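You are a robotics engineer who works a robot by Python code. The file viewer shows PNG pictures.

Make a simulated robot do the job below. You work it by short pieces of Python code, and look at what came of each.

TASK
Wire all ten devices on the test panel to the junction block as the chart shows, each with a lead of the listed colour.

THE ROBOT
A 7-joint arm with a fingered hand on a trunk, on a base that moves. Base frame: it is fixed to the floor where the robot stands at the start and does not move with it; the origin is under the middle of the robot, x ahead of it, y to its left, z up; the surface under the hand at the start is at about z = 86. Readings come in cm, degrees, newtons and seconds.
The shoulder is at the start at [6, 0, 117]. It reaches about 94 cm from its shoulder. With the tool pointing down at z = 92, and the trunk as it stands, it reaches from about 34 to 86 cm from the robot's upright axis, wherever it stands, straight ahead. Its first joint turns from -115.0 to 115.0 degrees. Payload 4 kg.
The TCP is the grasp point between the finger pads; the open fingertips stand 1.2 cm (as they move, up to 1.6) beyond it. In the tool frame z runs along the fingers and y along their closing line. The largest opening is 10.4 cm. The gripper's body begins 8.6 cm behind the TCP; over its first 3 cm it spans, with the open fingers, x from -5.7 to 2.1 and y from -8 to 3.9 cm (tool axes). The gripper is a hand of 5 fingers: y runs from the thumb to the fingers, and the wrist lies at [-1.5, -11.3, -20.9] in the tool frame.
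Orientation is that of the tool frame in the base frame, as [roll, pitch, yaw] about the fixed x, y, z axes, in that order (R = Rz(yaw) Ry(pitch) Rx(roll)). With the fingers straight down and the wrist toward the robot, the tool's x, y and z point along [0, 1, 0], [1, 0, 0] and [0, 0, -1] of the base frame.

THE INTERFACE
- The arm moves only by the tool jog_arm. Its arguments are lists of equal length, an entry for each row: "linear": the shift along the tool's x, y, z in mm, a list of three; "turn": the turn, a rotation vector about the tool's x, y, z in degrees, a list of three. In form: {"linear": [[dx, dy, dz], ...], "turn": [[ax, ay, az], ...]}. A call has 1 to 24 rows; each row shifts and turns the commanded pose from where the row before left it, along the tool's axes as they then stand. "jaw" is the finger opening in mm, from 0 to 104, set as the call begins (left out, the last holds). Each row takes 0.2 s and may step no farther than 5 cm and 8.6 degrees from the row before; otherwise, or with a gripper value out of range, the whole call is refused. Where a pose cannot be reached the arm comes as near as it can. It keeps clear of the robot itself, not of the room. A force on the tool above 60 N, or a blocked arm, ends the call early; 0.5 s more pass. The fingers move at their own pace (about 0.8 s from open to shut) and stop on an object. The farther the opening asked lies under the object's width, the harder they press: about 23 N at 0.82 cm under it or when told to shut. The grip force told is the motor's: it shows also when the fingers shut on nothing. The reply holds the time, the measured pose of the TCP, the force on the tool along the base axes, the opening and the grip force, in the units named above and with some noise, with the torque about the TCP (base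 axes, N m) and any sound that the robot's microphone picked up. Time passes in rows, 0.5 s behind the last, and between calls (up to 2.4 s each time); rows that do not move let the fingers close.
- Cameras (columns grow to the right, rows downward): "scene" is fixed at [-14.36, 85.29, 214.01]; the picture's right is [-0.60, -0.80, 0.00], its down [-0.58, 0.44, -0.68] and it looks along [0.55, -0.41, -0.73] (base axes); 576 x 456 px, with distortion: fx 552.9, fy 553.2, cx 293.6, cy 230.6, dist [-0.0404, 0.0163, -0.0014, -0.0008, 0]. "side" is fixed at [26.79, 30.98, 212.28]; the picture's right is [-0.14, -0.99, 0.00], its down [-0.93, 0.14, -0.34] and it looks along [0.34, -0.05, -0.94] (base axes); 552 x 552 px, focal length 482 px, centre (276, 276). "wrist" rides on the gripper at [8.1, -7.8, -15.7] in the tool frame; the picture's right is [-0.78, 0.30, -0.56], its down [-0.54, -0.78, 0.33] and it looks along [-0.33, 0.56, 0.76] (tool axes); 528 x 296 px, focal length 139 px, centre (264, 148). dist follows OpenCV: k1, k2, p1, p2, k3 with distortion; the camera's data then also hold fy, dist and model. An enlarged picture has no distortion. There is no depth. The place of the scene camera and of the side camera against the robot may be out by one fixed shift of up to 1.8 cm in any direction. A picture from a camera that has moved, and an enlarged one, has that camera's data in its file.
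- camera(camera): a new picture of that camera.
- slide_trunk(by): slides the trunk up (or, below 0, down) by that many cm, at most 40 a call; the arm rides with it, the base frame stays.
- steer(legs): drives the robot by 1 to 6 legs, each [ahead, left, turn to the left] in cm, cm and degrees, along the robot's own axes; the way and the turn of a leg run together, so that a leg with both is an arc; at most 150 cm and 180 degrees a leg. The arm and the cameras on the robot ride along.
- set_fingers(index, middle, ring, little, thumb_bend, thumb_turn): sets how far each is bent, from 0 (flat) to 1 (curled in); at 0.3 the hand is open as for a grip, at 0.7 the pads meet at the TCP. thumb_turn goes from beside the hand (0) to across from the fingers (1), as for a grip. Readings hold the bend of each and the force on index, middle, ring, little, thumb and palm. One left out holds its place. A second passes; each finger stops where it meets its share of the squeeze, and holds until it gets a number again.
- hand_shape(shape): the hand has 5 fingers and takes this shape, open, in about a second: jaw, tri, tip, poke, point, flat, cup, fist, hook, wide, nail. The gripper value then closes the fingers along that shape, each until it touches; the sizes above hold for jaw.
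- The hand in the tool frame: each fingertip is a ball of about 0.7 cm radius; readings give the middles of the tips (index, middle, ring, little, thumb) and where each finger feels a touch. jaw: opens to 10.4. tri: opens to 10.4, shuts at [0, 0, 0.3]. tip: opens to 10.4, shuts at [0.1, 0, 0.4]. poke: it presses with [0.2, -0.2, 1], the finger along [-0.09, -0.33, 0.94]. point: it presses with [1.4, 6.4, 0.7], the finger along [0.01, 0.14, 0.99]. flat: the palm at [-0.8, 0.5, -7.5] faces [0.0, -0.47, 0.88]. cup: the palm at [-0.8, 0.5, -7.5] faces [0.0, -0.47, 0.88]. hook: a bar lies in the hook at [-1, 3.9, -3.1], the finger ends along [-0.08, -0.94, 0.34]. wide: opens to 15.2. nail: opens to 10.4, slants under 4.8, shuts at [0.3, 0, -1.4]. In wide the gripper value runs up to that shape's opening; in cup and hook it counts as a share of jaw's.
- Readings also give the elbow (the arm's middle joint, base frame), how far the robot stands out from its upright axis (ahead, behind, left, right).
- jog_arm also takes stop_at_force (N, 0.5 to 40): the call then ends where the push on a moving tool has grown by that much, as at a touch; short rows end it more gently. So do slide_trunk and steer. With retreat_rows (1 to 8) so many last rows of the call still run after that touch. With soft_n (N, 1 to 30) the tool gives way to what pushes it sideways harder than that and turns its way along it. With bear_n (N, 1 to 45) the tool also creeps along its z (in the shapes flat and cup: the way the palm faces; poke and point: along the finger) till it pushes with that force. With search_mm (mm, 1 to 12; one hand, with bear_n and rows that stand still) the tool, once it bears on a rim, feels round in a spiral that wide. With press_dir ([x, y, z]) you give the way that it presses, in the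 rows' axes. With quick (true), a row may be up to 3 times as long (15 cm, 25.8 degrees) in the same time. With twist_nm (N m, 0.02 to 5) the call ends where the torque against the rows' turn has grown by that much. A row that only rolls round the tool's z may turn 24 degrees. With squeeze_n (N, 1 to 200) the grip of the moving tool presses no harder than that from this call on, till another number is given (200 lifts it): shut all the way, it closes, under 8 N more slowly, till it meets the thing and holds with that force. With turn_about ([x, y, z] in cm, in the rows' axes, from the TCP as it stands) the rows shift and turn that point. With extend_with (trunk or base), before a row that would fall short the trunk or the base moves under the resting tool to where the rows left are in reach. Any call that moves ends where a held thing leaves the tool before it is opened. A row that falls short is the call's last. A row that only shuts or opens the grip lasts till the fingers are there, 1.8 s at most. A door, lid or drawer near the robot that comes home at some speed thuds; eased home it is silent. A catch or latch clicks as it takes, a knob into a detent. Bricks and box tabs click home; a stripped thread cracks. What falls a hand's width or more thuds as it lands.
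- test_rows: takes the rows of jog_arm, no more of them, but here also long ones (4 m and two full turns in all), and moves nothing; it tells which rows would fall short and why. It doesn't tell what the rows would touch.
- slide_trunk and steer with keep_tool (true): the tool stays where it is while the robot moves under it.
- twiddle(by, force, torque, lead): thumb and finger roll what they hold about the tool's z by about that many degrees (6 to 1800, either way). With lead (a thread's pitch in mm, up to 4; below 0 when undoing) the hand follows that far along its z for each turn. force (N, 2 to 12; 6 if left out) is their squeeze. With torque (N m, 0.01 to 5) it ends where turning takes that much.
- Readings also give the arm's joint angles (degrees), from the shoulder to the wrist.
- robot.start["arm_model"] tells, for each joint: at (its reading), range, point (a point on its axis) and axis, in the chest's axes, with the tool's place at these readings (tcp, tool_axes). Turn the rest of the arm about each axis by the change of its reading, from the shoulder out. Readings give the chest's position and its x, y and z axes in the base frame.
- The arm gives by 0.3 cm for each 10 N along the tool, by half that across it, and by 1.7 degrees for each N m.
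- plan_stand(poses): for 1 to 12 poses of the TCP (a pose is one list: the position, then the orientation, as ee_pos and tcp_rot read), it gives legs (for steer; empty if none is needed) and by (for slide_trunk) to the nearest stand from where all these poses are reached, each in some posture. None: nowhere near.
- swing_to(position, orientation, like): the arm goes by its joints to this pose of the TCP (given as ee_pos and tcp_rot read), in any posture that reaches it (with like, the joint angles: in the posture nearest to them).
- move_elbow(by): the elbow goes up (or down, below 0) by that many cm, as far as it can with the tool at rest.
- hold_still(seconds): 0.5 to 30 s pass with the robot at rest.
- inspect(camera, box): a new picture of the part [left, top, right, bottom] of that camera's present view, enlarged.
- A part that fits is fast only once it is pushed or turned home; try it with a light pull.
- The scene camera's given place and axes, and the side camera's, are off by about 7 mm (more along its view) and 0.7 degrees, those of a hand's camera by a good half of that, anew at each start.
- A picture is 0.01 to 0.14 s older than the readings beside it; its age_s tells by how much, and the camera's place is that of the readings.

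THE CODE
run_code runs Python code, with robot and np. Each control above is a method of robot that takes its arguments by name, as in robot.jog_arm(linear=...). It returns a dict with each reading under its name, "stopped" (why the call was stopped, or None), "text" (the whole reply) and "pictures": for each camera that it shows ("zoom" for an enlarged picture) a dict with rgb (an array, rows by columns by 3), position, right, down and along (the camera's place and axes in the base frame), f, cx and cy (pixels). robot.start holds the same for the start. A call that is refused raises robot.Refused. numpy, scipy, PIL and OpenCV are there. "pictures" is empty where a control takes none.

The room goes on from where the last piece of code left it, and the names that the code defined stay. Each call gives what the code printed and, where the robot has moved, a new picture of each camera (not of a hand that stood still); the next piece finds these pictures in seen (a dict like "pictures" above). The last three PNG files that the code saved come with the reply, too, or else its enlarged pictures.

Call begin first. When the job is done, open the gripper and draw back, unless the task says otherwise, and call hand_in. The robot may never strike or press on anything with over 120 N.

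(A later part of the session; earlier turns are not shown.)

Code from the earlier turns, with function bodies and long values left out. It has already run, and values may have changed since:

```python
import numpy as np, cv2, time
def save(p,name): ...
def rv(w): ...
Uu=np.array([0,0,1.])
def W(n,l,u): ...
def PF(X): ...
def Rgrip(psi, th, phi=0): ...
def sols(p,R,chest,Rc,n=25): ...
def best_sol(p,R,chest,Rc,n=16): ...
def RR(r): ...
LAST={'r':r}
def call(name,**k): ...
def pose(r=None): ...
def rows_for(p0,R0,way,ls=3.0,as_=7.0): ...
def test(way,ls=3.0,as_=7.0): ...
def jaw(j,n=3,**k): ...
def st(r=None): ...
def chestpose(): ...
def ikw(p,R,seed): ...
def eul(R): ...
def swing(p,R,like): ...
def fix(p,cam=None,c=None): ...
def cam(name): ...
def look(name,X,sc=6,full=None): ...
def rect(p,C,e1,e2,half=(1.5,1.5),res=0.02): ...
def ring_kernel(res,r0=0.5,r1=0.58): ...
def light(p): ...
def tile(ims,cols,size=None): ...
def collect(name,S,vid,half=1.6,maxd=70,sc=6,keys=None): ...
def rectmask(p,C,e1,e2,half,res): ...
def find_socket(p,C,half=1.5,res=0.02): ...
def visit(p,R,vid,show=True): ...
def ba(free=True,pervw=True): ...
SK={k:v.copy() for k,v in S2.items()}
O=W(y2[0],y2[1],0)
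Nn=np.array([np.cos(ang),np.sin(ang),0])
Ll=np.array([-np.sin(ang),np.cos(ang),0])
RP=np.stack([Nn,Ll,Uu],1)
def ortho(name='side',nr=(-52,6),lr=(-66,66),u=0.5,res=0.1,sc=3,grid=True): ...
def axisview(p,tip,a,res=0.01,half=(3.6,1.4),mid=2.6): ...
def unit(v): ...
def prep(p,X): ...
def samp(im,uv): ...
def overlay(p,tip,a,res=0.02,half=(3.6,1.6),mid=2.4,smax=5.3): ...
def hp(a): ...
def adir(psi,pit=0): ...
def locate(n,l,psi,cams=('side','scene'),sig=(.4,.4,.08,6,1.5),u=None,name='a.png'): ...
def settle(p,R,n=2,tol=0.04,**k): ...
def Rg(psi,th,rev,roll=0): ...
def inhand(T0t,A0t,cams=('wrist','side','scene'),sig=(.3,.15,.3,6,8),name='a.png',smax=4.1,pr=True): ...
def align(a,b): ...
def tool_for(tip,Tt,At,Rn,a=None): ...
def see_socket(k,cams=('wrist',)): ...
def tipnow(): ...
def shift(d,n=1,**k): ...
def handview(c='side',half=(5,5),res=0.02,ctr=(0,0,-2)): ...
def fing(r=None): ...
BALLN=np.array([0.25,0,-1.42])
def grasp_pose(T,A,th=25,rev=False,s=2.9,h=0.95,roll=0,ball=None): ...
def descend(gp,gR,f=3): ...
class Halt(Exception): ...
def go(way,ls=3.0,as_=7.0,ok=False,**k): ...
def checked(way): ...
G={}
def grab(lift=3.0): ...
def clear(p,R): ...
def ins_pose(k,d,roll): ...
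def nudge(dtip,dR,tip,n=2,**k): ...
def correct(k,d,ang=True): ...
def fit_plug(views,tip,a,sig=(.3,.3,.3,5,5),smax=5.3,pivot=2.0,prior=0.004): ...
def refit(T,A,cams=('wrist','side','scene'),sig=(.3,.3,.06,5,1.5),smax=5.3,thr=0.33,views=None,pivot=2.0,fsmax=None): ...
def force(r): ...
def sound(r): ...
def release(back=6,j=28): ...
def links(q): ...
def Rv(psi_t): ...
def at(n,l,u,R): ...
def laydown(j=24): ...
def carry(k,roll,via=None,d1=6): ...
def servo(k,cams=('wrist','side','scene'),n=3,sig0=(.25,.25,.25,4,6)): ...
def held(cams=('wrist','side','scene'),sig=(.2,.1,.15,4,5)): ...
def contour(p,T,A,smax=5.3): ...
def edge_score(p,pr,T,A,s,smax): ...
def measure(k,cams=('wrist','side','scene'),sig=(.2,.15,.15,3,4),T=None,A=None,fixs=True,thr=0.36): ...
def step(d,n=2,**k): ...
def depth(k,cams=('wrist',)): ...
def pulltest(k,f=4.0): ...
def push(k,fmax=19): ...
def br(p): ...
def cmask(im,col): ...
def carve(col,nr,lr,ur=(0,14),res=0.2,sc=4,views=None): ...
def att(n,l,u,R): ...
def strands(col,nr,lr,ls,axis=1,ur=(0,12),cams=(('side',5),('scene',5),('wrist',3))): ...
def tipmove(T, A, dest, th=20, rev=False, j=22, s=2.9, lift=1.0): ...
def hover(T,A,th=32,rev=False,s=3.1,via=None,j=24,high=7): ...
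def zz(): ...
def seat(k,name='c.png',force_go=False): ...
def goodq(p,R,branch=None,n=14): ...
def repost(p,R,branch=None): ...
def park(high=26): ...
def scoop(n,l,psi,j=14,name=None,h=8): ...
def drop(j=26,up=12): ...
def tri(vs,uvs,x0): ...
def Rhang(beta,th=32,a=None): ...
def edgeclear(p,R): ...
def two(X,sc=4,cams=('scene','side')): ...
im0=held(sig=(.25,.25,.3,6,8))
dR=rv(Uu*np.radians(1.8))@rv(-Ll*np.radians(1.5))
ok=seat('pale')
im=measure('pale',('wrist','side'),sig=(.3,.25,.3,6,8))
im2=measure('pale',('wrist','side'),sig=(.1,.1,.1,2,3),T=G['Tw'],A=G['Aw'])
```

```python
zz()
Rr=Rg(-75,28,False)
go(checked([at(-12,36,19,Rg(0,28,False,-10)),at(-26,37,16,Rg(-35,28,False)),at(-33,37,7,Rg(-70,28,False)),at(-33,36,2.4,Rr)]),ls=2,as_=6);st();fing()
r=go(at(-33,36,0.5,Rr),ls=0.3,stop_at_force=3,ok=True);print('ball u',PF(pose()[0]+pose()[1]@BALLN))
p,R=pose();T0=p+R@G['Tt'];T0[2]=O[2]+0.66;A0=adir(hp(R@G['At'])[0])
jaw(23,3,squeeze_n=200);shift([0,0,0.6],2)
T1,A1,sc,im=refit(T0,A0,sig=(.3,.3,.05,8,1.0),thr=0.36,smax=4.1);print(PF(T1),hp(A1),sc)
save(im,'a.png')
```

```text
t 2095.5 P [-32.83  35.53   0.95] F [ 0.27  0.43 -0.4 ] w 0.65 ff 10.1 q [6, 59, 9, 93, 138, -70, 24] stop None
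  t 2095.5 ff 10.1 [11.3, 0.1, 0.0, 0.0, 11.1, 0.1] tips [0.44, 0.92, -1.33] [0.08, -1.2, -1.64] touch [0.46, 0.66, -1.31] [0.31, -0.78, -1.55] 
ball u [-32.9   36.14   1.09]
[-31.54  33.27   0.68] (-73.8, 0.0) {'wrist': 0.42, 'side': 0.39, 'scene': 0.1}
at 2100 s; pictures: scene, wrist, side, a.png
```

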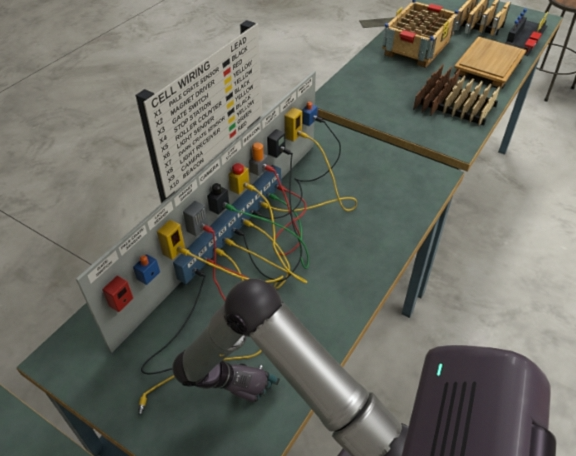

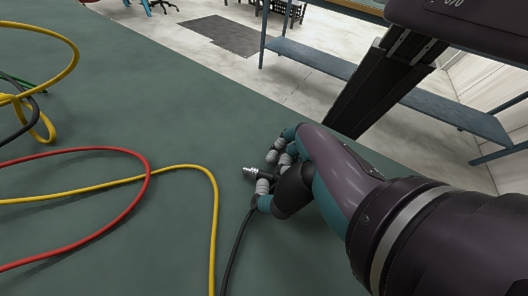

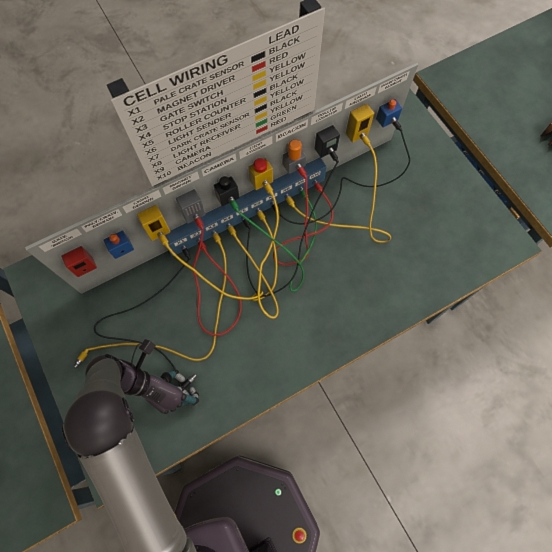

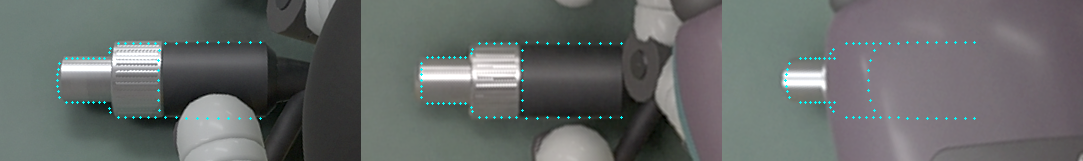

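```python
zz()
C=T1-3.25*A1;A2=adir(hp(A1)[0]+2);G.update(T=C+3.25*A2,A=A2,th=31,rev=False,s=3.25)
im3=grab(3);im4=held(sig=(.25,.25,.25,6,6))
save(np.vstack([im3,im4]),'a.png')
```

```text
down 0.03 [0.0, 0.9, 0.1, 0.0, 0.1, 0.1] [None, [-0.96, 0.08, -2.49], None, None, None]
  t 2106.3 ff 23.1 [22.6, 0.0, 0.0, 0.0, 21.8, 0.0] tips [0.35, 0.93, -1.26] [0.3, -1.48, -1.41] touch [0.49, 0.54, -1.08] [0.43, -1.0, -1.03] 
  t 2107.8 ff 23.2 [22.1, 0.0, 0.1, 0.0, 20.9, 0.1] tips [0.35, 0.93, -1.26] [0.3, -1.48, -1.41] touch [0.27, 0.51, -1.1] [0.49, -0.97, -1.07] 
held [-30.9   33.29   3.53] (-65.3, 0.1) {'wrist': 0.45, 'side': 0.32, 'scene': 0.34} tool [ 2.98 -0.58  0.54] [ 0.85 -0.12  0.51] pinch [ 0.21 -0.2  -1.11]
held [-30.87  33.28   3.63] (-65.1, 2.8) {'wrist': 0.46, 'side': 0.32, 'scene': 0.35} tool [ 3.05 -0.6   0.46] [ 0.88 -0.12  0.47] pinch [ 0.21 -0.21 -1.06]
at 2108 s; pictures: scene, wrist, side, a.png
```

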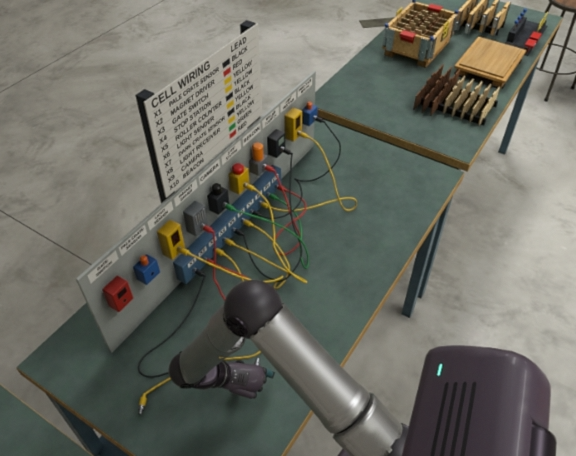

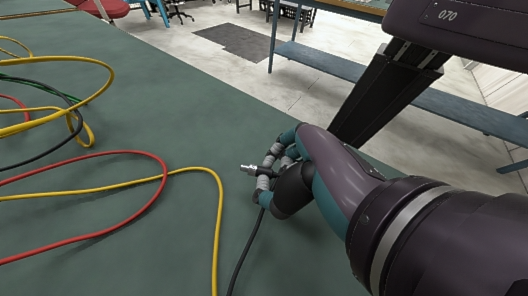

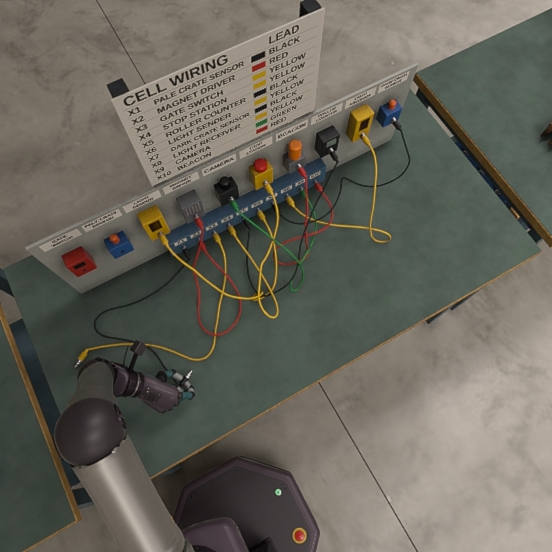

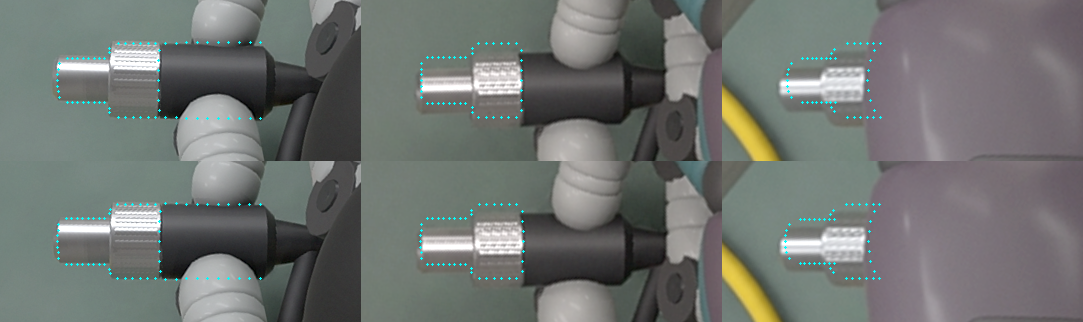

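```python
zz()
go(checked([at(-33,37,14,Rg(-50,30,False)),at(-28,35,21,Rg(-15,30,False)),at(-18,34,20,Rg(-6,30,False,-8))]),ls=2,as_=6);call('hold_still',seconds=0.5);st();fing()
im0=held(sig=(.25,.25,.3,6,8))
carry('pale',-20,d1=6)
im=servo('pale',n=2,sig0=(.2,.2,.3,4,7))
save(np.vstack([im0,im]),'b.png');print(clear(pose()[0]+2.2*Nn,pose()[1]));fing()
```

```text
t 2112.4 P [-17.64  33.59  18.6 ] F [-0.42  0.08 -0.38] w 0.53 ff 22.5 q [8, 35, 10, 103, 98, -52, -16] stop None
  t 2112.4 ff 22.5 [22.2, 0.0, 0.0, 0.1, 21.0, 0.1] tips [0.35, 0.93, -1.26] [0.3, -1.48, -1.41] touch [0.29, 0.53, -1.08] [0.55, -1.04, -1.07] 
held [-14.6   34.17  19.89] (2.4, 3.9) {'wrist': 0.41, 'side': 0.48, 'scene': 0.38} tool [ 3.27 -0.69  0.27] [ 0.9  -0.13  0.42] pinch [ 0.35 -0.26 -1.09]
clear at seat (16.3, 0.9)
t 2115.3 P [-4.29 33.81 17.24] F [-0.08  0.15 -0.51] w 0.44 ff 23.2 q [1, 58, 8, 67, 100, -68, -32] stop None
  t 2115.3 ff 23.2 [23.3, 0.0, 0.1, 0.1, 22.7, 0.1] tips [0.27, 0.79, -1.32] [0.3, -1.48, -1.41] touch [0.32, 0.42, -1.13] [0.44, -0.96, -1.11] 
elbow [-41.66  48.19  49.9 ]
meas pale [-1.28  0.32  0.17] (2.8, 3.0) {'wrist': 0.38, 'side': 0.63, 'scene': 0.19} {'side': 0.0, 'scene': 0.0} tool [ 3.22 -0.74  0.07] [ 0.92 -0.16  0.36]
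meas pale [-0.69 -0.18 -0.09] (-5.0, -2.0) {'wrist': 0.46, 'side': 0.51, 'scene': 0.12} {'side': 0.0} tool [ 3.27 -0.7   0.39] [ 0.9  -0.09  0.42]
meas pale [-0.72 -0.14 -0.06] (-1.2, -1.5) {'wrist': 0.46, 'side': 0.38, 'scene': 0.2} {'side': 0.0, 'scene': 0.01} tool [ 3.29 -0.51  0.43] [ 0.89 -0.08  0.45]
(16.4, 1.1)
  t 2118.1 ff 22.5 [23.4, 0.0, 0.1, 0.0, 22.6, 0.1] tips [0.27, 0.79, -1.32] [0.3, -1.48, -1.41] touch [0.28, 0.43, -1.11] [0.37, -0.99, -1.08]
at 2118 s; pictures: scene, wrist, side, b.png
```

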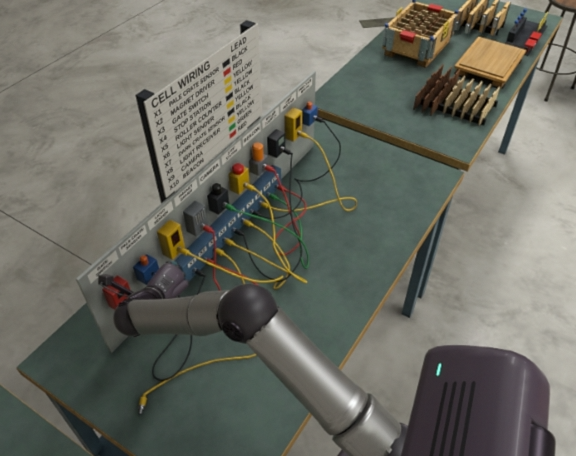

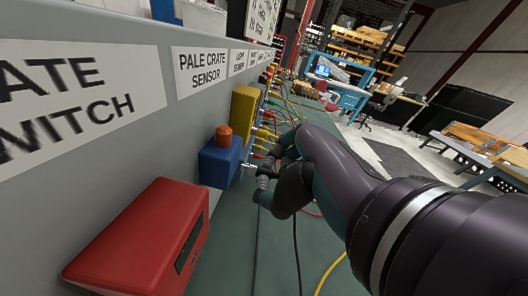

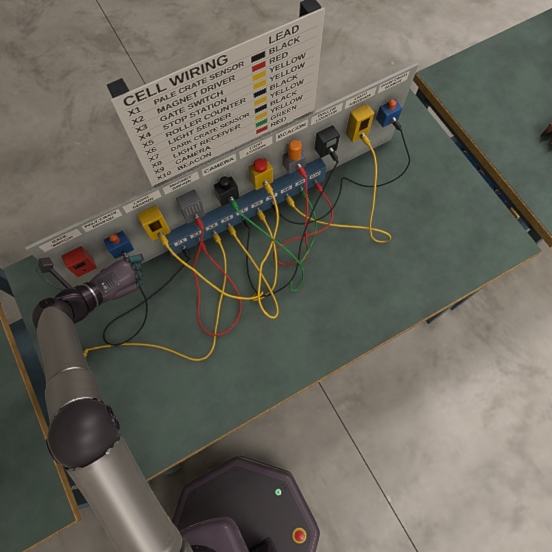

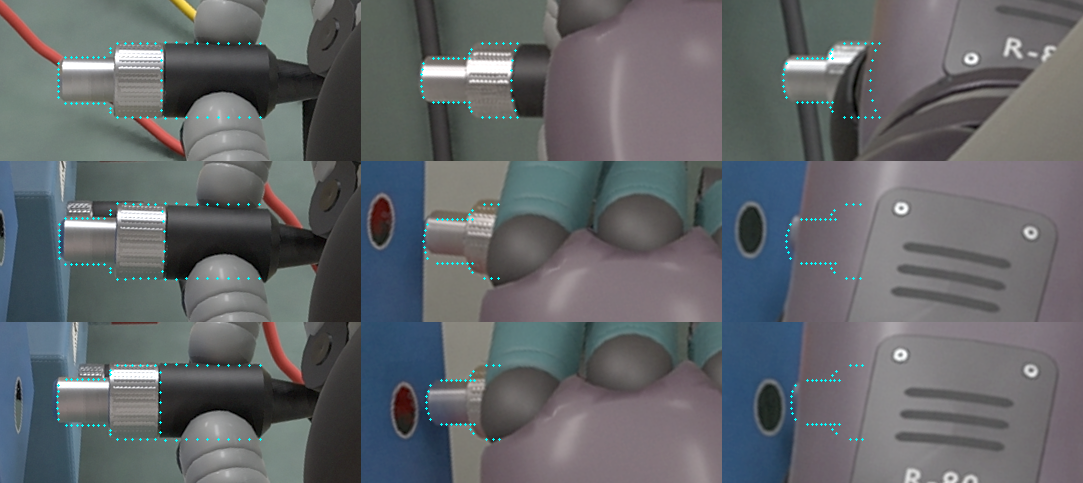

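```python
zz()
correct('pale',0.7,ang=False);call('hold_still',seconds=0.6)
ims=[];es=[];As=[]
for i in range(3):
    ims.append(measure('pale',('wrist','side'),sig=(.1,.1,.1,2.5,2.5),T=G['Tw'],A=G['Aw']));es.append(G['Tw']);As.append(G['Aw'])
G['Tw']=np.mean(es,0);G['Aw']=unit(np.mean(As,0));print((G['Tw']-SK['pale'])@RP,hp(G['Aw']))
save(np.vstack(ims[-1:]),'b.png')
```

```text
meas pale [-0.77  0.1   0.07] (-0.3, 0.8) {'wrist': 0.4, 'side': 0.6} {'side': 0.0} tool [ 3.18 -0.6   0.34] [ 0.91 -0.08  0.41]
meas pale [-0.78  0.1   0.17] (-0.4, 3.4) {'wrist': 0.43, 'side': 0.61} {'side': 0.0} tool [ 3.21 -0.56  0.25] [ 0.93 -0.06  0.37]
meas pale [-0.79  0.09  0.18] (-0.7, 3.7) {'wrist': 0.42, 'side': 0.61} {'side': 0.0} tool [ 3.21 -0.55  0.24] [ 0.93 -0.06  0.37]
[-0.78  0.09  0.14] (-0.5, 2.6)
at 2120 s; pictures: scene, wrist, side, b.png
```

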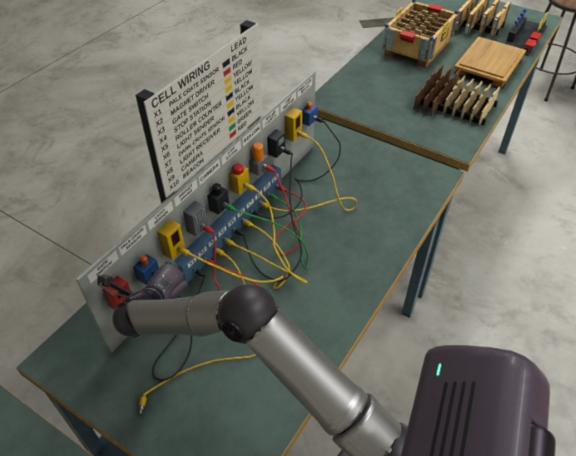

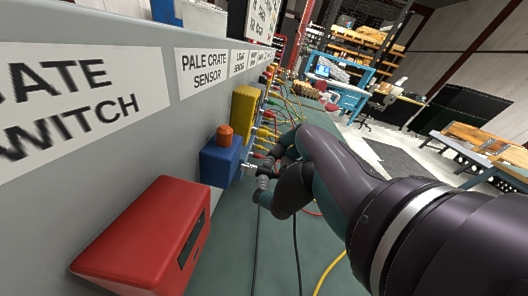

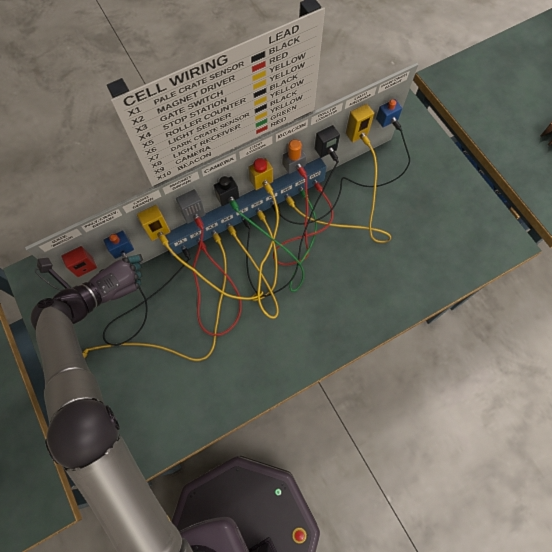

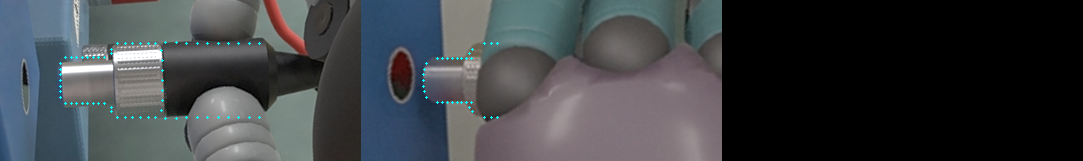

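```python
zz()
G['Tw']=SK['pale']+RP@np.array([-0.78,0.09,0.1])
ok=seat('pale')
if ok:
    go(checked([(W(-20,38,31),Rg(0,32,False))]))
    park()
    save(ortho(nr=(-52,10),lr=(-10,72),res=0.07),'z.png')
```

```text
clear (16.5, 1.0) cam [-0.09 48.08 31.93]
push -0.15:-0.8 0.10:0.9 0.35:3.7 0.60:4.8 0.85:6.8 1.10:9.3 1.35:12.3 1.53:9.9 1.71:13.7 1.89:16.9 2.07:18.0 2.25:20.0 lat [ 1.89 -0.37]
  t 2128.6 ff 23.0 [25.5, 0.0, 0.0, 0.0, 25.8, 0.0] tips [0.33, 0.92, -1.17] [-0.06, -1.34, -1.47] touch [0.17, 0.45, -1.02] [-0.03, -0.9, -1.19] 
pull -0.50:-10.5 -0.50:1.2 -0.16:6.2
t 2137.5 P [-7.71 35.08 22.96] F [-0.5   0.09  0.2 ] w 2.82 ff 0.0 q [0, 47, 9, 77, 101, -68, -34] stop None
SEATED pale
t 2142.8 P [-51.26   3.14  25.98] F [ 0.45  0.04 -0.9 ] w 2.81 ff 0.0 q [75, 16, 1, 108, 39, 25, -32] stop None
at 2143 s; pictures: scene, wrist, side, c.png, z.png
```

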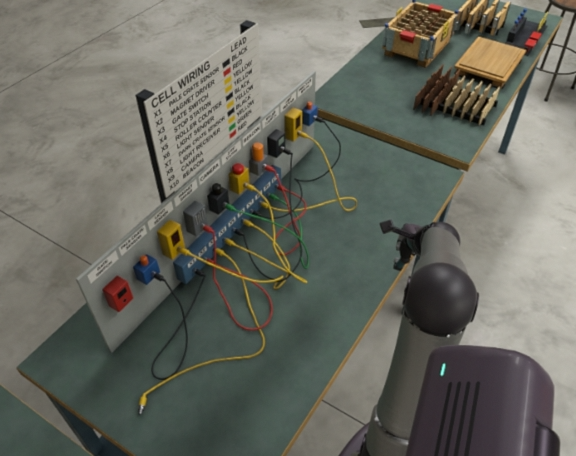

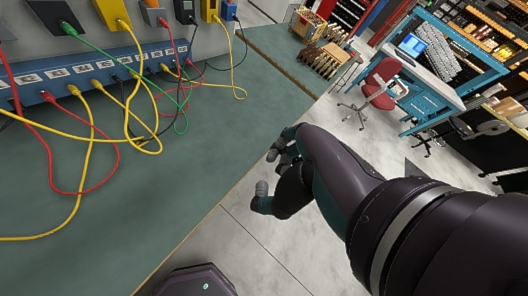

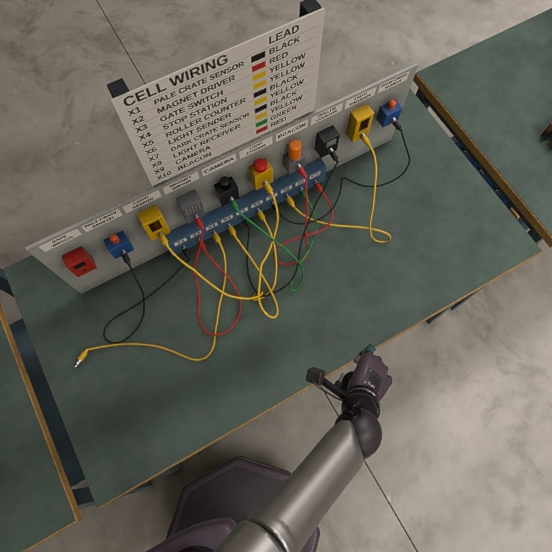

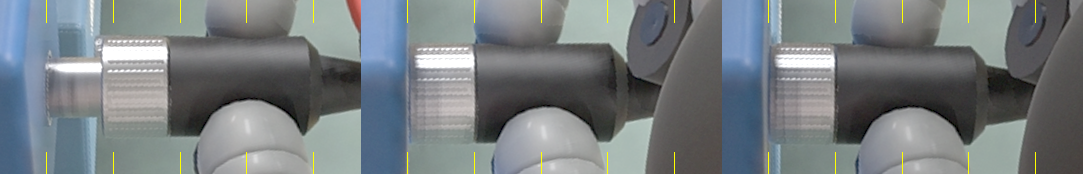

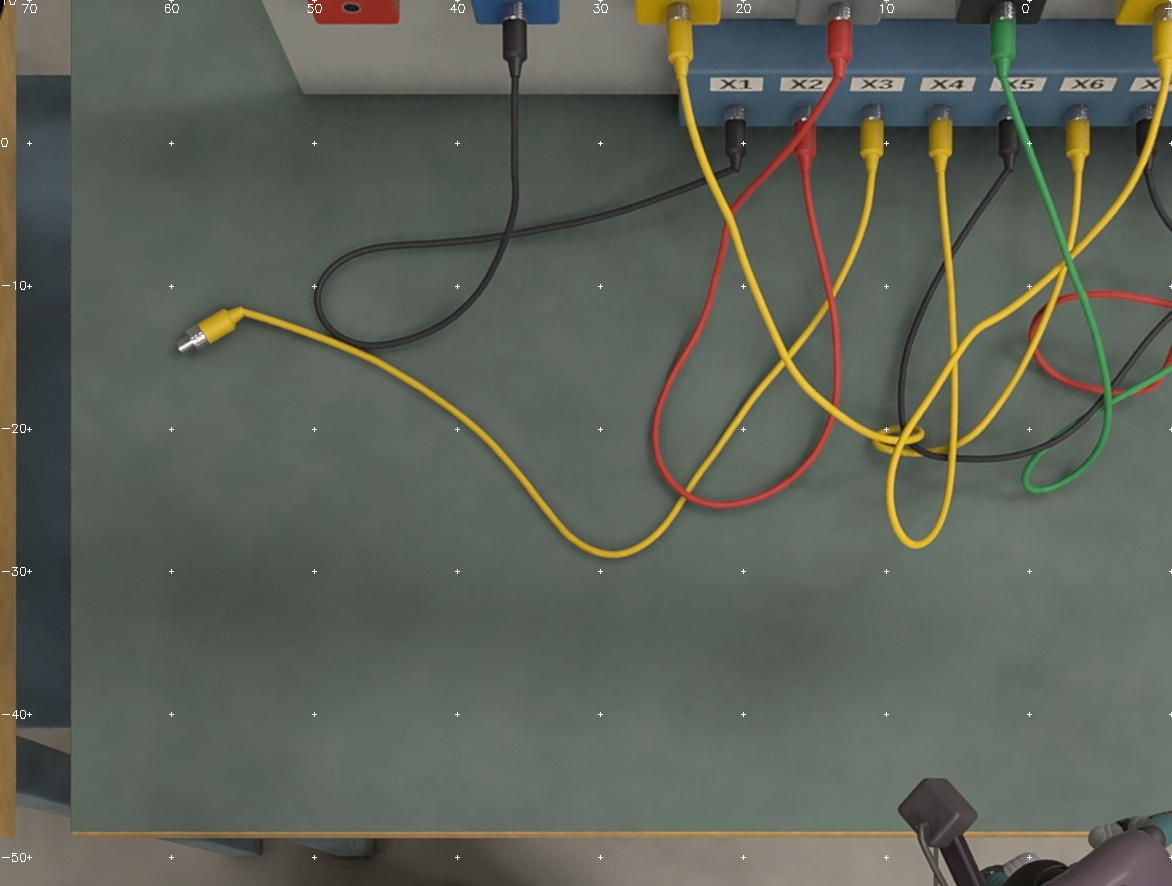

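```python
zz()
T,A,im=locate(-14.3,59.3,120,name=None)
gp,gR=grasp_pose(T,A,th=32,rev=False,s=3.15,h=0.9);print(np.round(goodq(gp,gR,-1)),clear(gp,gR),clear(gp+6*Uu,gR))
t0=at(-26,54,16,Rg(30,45,False));q=goodq(*t0,-1);print(np.round(q))
swing(t0[0],t0[1],q);st()
go(checked([at(-22,56,12,Rg(65,52,False)),at(-17,57,9,Rg(100,45,False)),(gp+6*Uu,gR)]),jaw=24);st();print('elbow',PF(LAST['r']['elbow']))
im2=hover(T,A,s=3.15,high=5)
save(np.vstack([im,im2]),'a.png')
```

```text
plug [-14.37  59.42   0.66] (120.1, -0.1) [0.55, 0.5]
[ 13.  70.  10.  70.  58.  44. -76.] (-0.1, 7.4) (5.9, 7.4)
[-20.  29.  -4. 133.  41. -40.  46.]
t 2147.7 P [-25.28  54.33  14.88] F [0.7  0.16 0.9 ] w 2.81 ff 0.1 q [-19, 29, -3, 133, 41, -40, 46] stop None
t 2151.4 P [-12.98  57.28   5.54] F [ 0.16  0.15 -0.7 ] w 2.31 ff 0.1 q [5, 62, -4, 74, -111, -53, 104] stop None
elbow [-40.86  45.81  47.84]
t 2153.6 P [-13.19  57.13   1.73] F [-0.32 -0.06 -0.09] w 2.31 ff 0.0 q [6, 67, -3, 72, -109, -52, 101] stop None
plug [-14.35  59.44   0.69] (120.4, 0.0) {'wrist': 0.47, 'side': 0.36, 'scene': 0.46} moved [0.03 0.03 0.03]
at 2154 s; pictures: scene, wrist, side, a.png
```

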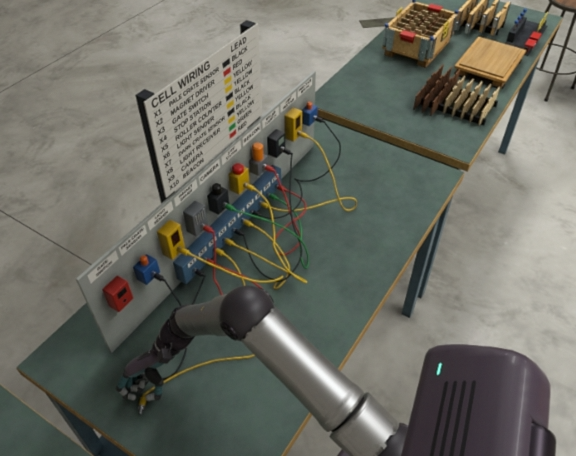

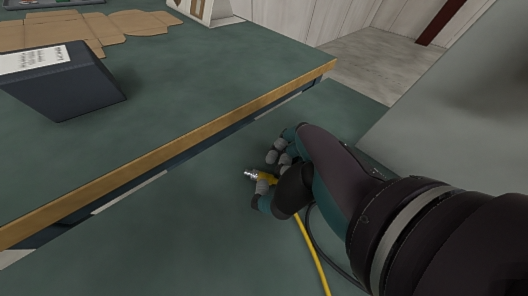

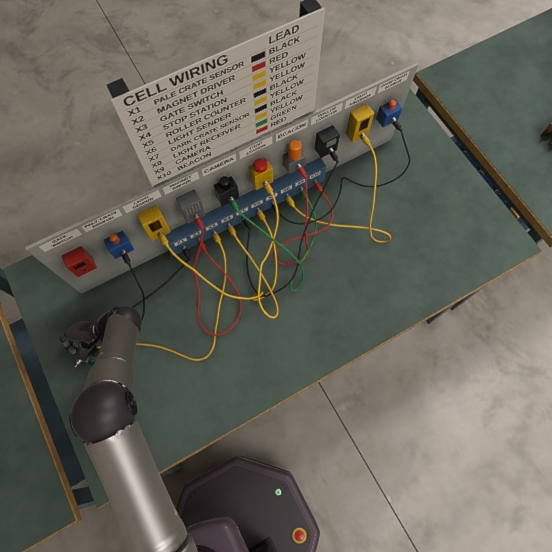

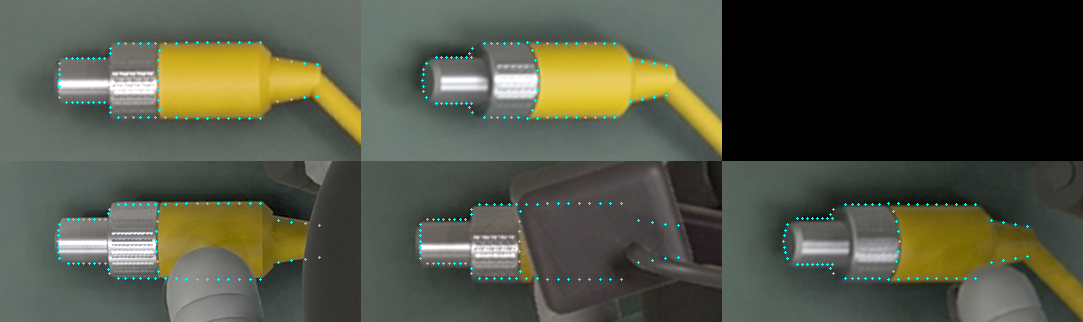

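```python
zz()
im=grab(3)
go(checked([at(-19,55,9,Rg(100,45,False)),at(-26,51,15,Rg(62,52,False)),at(-27,46,19,Rg(25,46,False)),at(-19,45,20,Rg(0,32,False,-5))]),ls=1.5,as_=5);call('hold_still',seconds=0.5);st();fing()
im0=held(sig=(.25,.2,.3,5,8))
carry('gate',-20,d1=6)
im=servo('gate',n=3,sig0=(.2,.2,.3,4,7))
save(np.vstack([im0,im]),'b.png');print(clear(pose()[0]+2.2*Nn,pose()[1]));fing()
```

```text
down -0.01 [0.9, 0.1, 0.0, 0.1, 0.6, 0.1] [[-0.32, 1.77, -0.68], None, None, None, [-0.16, -2.27, -0.68]]
  t 2159.4 ff 10.1 [11.1, 0.0, 0.1, 0.0, 11.5, 0.0] tips [0.28, 1.06, -1.37] [0.29, -1.38, -1.51] touch [0.3, 0.55, -1.48] [0.24, -0.93, -1.44] 
  t 2160.9 ff 10.0 [11.0, 0.0, 0.0, 0.0, 10.9, 0.0] tips [0.28, 1.06, -1.37] [0.16, -1.32, -1.51] touch [0.32, 0.56, -1.4] [0.13, -0.83, -1.49] 
held [-14.41  59.31   3.73] (122.1, 0.9) {'wrist': 0.23, 'side': 0.43, 'scene': 0.37} tool [ 2.92 -0.02  0.28] [ 0.86 -0.03  0.52] pinch [ 0.22  0.08 -1.35]
t 2168.7 P [-18.19  45.    18.71] F [-0.02 -0.22 -0.5 ] w 0.81 ff 10.1 q [-22, 33, -11, 107, 110, -45, -14] stop None
  t 2168.7 ff 10.1 [10.3, 0.0, 0.0, 0.1, 10.2, 0.1] tips [0.44, 1.0, -1.32] [0.15, -1.31, -1.43] touch [0.34, 0.58, -1.44] [0.18, -0.84, -1.53] 
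held [-15.46  45.71  20.02] (8.3, 2.0) {'wrist': 0.52, 'side': 0.43, 'scene': 0.35} tool [ 3.04 -0.59  0.28] [ 0.86 -0.14  0.48] pinch [ 0.31 -0.14 -1.24]
clear at seat (16.2, 0.7)
t 2171.5 P [-4.43 43.27 16.97] F [ 0.04  0.15 -0.13] w 0.8 ff 10.4 q [-20, 60, -12, 67, 117, -65, -28] stop None
  t 2171.5 ff 10.4 [10.4, 0.0, 0.0, 0.1, 10.4, 0.0] tips [0.44, 1.0, -1.32] [0.24, -1.37, -1.52] touch [0.46, 0.65, -1.36] [0.23, -0.82, -1.45] 
elbow [-43.03  58.57  49.34]
meas gate [-1.53 -0.13  0.26] (-5.0, 0.1) {'wrist': 0.5, 'side': 0.39, 'scene': 0.37} {'wrist': 0.16, 'side': 0.01, 'scene': 0.01} tool [ 3.27 -0.52 -0.01] [ 0.86 -0.06  0.51]
meas gate [-0.6   0.05  0.11] (-0.8, 0.7) {'wrist': 0.37, 'side': 0.43, 'scene': 0.48} {'wrist': 0.08, 'side': 0.01, 'scene': 0.01} tool [ 3.23 -0.37  0.07] [ 0.86 -0.04  0.5 ]
meas gate [-0.83 -0.13 -0.14] (-2.2, -1.1) {'wrist': 0.47, 'side': 0.38, 'scene': 0.39} {'wrist': 0.07, 'side': 0.01, 'scene': 0.01} tool [ 3.15 -0.38  0.15] [ 0.85 -0.03  0.53]
meas gate [-0.68  0.06 -0.03] (0.2, -1.2) {'wrist': 0.49, 'side': 0.39, 'scene': 0.48} {'wrist': 0.07, 'side': 0.01, 'scene': 0.01} tool [ 3.02 -0.45  0.22] [ 0.83 -0.04  0.55]
(16.0, 1.0)
  t 2175.7 ff 10.4 [10.2, 0.0, 0.0, 0.0, 10.3, 0.0] tips [0.44, 1.0, -1.32] [0.24, -1.37, -1.52] touch [0.38, 0.57, -1.35] [0.16, -0.85, -1.52]
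at 2176 s; pictures: scene, wrist, side, b.png
```

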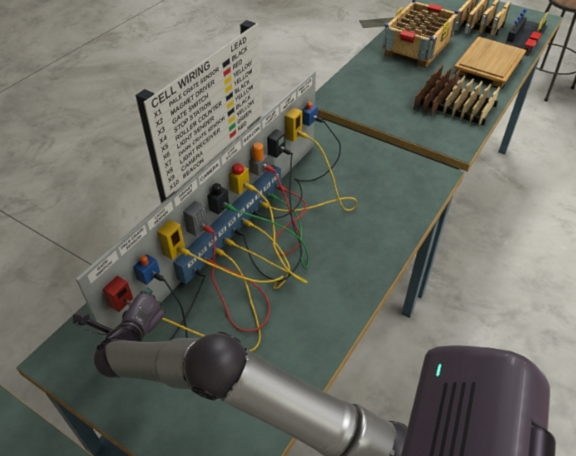

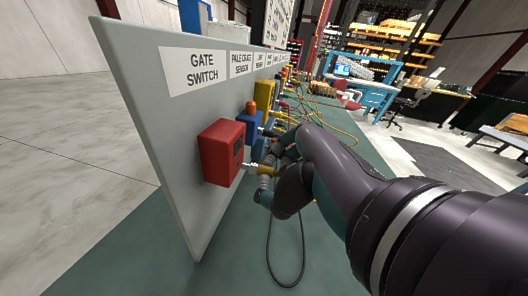

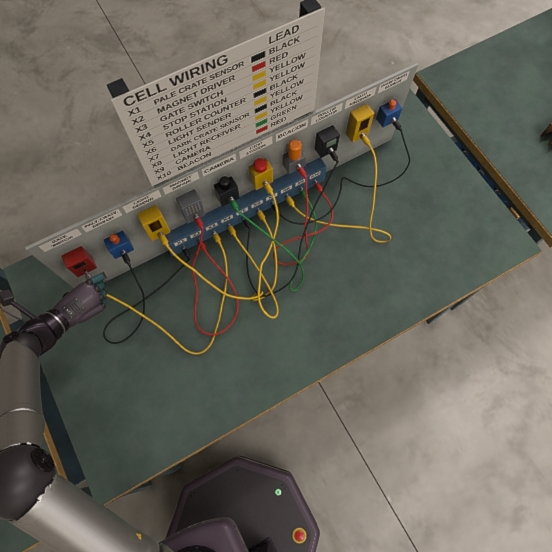

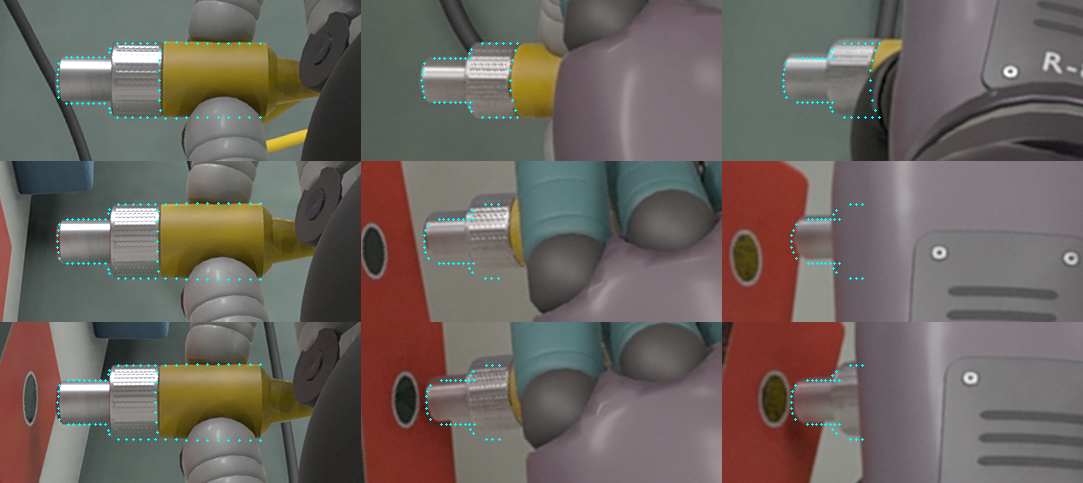

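```python
zz()
def remeasure(k,T,A,sig=(.15,.15,.15,4,4),sm=(4.1,2.0,1.3)):
    p,R=pose();vs=[]
    for c,m in zip(('wrist','side','scene'),sm):
        v=look(c,T-1.2*A,6);X,s,_=find_socket(v,SK[k],1.3)
        if s>0.7 and np.linalg.norm(X-SK[k])<(0.6 if c=='wrist' else 0.15):
            d=SK[k]-X;e=unit(SK[k]-v['position']);v['position']=v['position']+d-(d@e)*e
        v['smax']=m;vs.append(v)
    T,A,s=fit_plug(vs,T,A,sig,4.1,1.0,prior=0.001);print((T-SK[k])@RP,hp(A),s)
    G['Tt'],G['At']=R.T@(T-p),R.T@A;G['Tw'],G['Aw']=T,A
    return tile([overlay(v,T,A,smax=v['smax']) for v in vs],3)
A0=unit(Nn+0.09*Ll+0.07*Uu)
im=remeasure('gate',G['Tw'],A0)
save(im,'b.png')
```

```text
[-0.62  0.01 -0.14] (4.4, 1.3) [0.52, 0.38, 0.58]
at 2176 s; pictures: b.png
```

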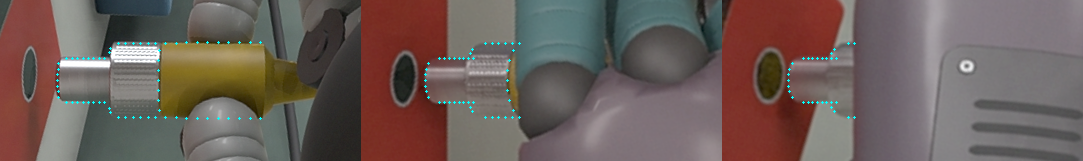

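```python
zz()
correct('gate',0.7,ang=True);call('hold_still',seconds=0.6)
im=remeasure('gate',G['Tw'],G['Aw'],sig=(.1,.1,.1,2.5,2.5))
save(im,'b.png');print(clear(pose()[0]+2.2*Nn,pose()[1]))
```

```text
[-0.72  0.14  0.26] (-1.7, 2.3) [0.45, 0.29, 0.5]
(16.0, 0.9)
at 2177 s; pictures: scene, wrist, side, b.png
```

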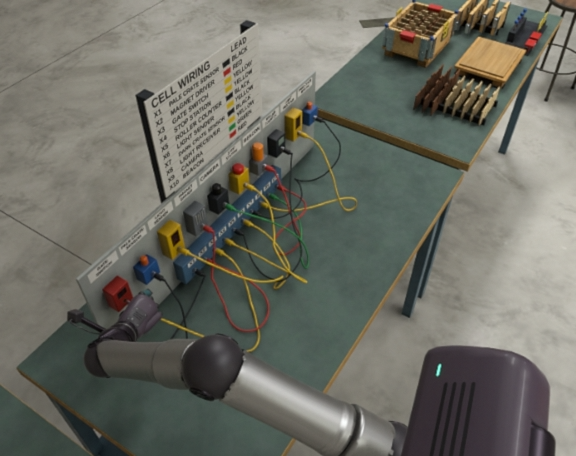

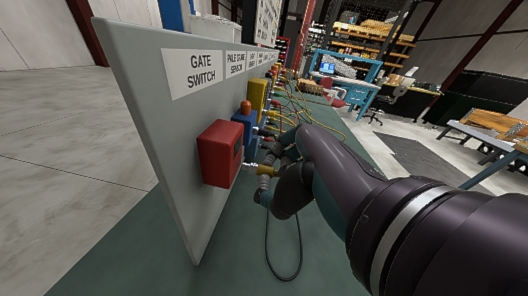

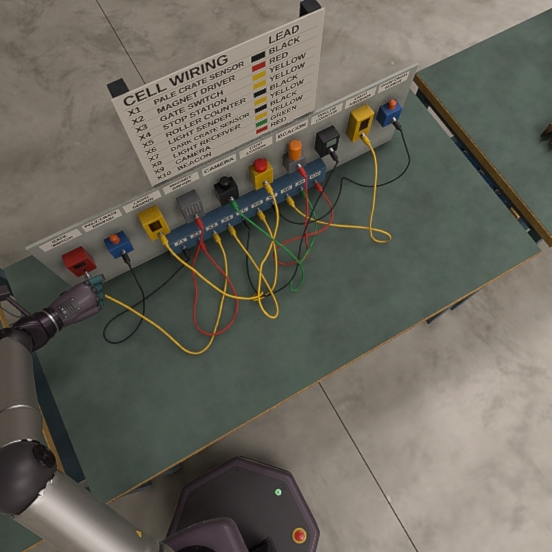

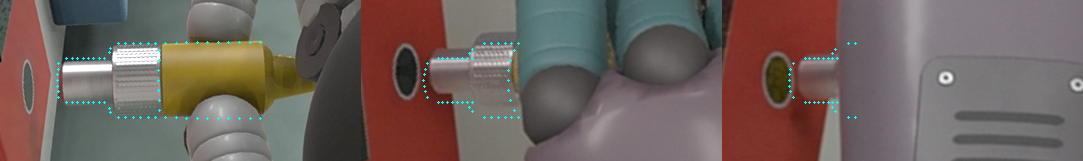

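```python
zz()
G['Tw']=SK['gate']+RP@np.array([-0.78,0.0,0.1])
ok=seat('gate')
if ok:
    go(checked([(W(-20,44,31),Rg(0,32,False))]))
    park()
    save(ortho(nr=(-52,12),lr=(-66,66),res=0.09),'z.png')
```

```text
clear (16.0, 0.9) cam [-1.43 57.93 31.39]
push -0.15:-0.4 0.10:0.5 0.35:1.8 0.60:3.9 0.85:5.8 1.10:10.2 1.35:13.5 1.53:10.9 1.71:13.4 1.89:17.0 2.07:18.0 2.25:19.1 lat [ 0.75 -0.72]
  t 2186.9 ff 23.0 [23.7, 0.0, 0.1, 0.0, 25.1, 0.0] tips [0.38, 0.96, -1.41] [-0.2, -1.23, -1.72] touch [0.42, 0.56, -1.3] [-0.03, -0.68, -1.62] 
pull -0.50:-11.6 -0.50:-2.4 -0.31:4.4
t 2196.6 P [-7.64 44.83 22.73] F [-0.32  0.01 -0.1 ] w 2.83 ff 0.0 q [-22, 49, -11, 77, 115, -65, -29] stop None
SEATED gate
t 2202.9 P [-51.44   3.13  25.91] F [ 0.76  0.03 -0.1 ] w 2.83 ff 0.0 q [76, 16, 1, 108, 39, 24, -32] stop None
at 2203 s; pictures: scene, wrist, side, c.png, z.png
```

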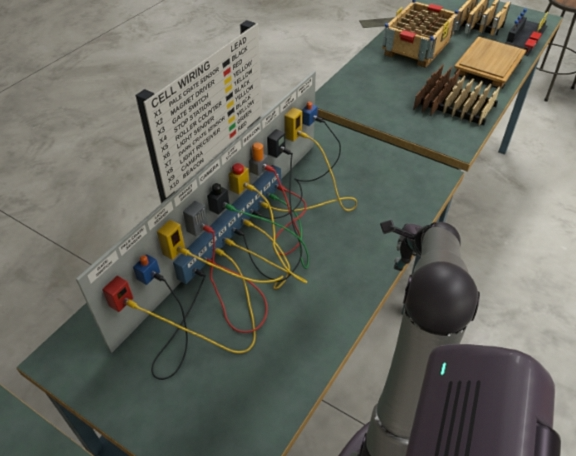

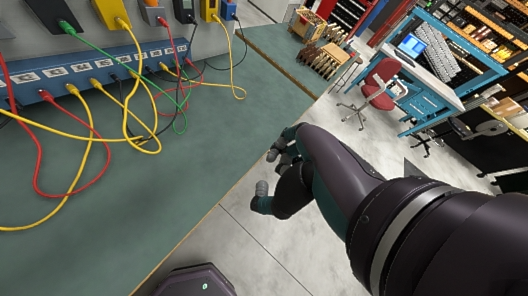

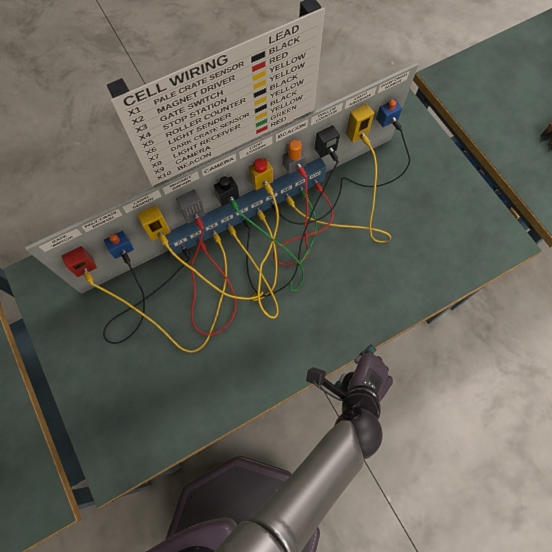

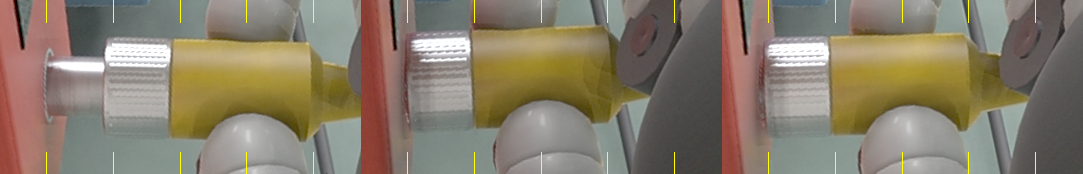

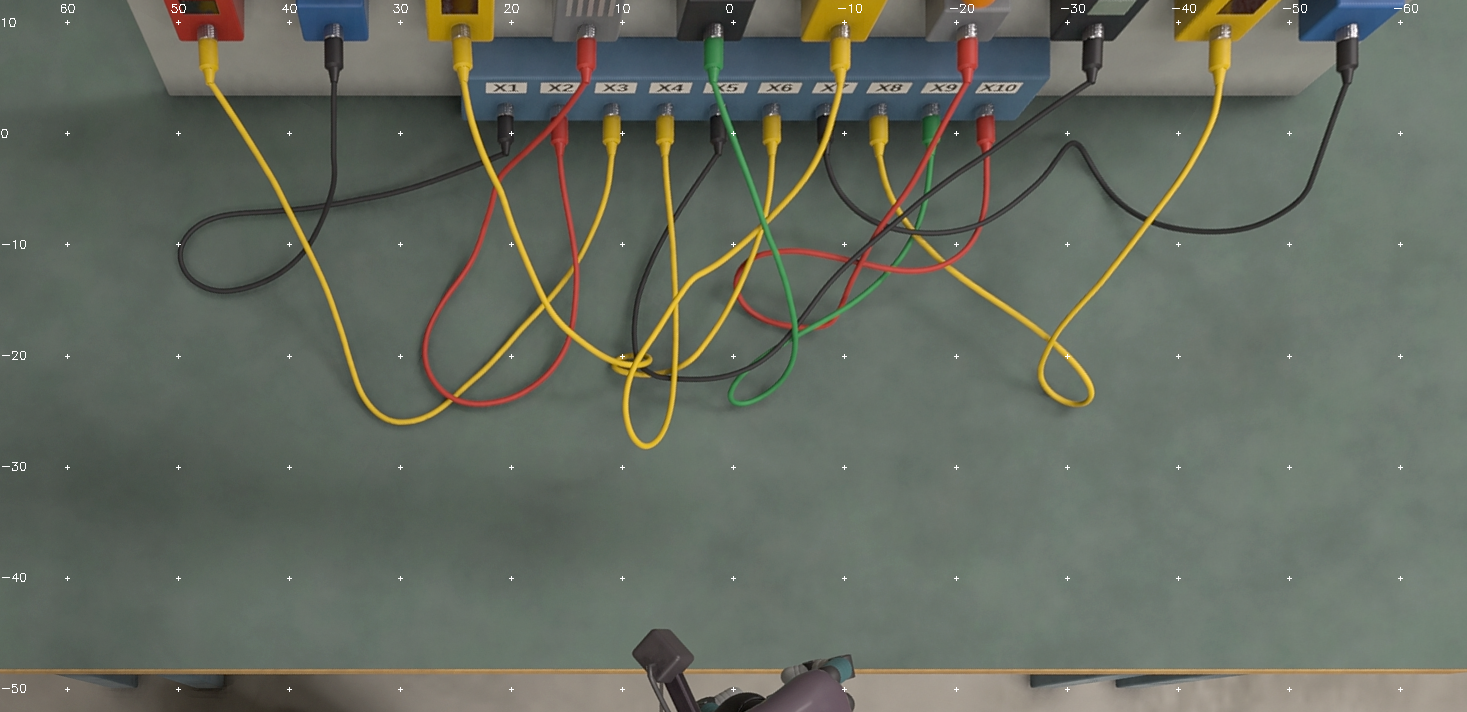

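```python
zz()
def lab(im,t):
    im=im.copy();cv2.putText(im,t,(150,20),0,0.6,(255,255,255),2);return im
dev=['gate','pale','sender','magnet','camera','stop','beacon','roller','receiver','dark'];blk=['X%d'%i for i in range(1,11)]
for ks,n in ((blk,'a.png'),(dev,'b.png')):
    ims=[lab(depth(k,('side','scene')),k) for k in ks]
    save(tile(ims,2),n)
v=look('scene',W(4,0,38),2.0);save(cv2.resize(br(v),None,fx=2,fy=2,interpolation=cv2.INTER_CUBIC),'c.png')
```

```text
at 2203 s; pictures: a.png, b.png, c.png
```

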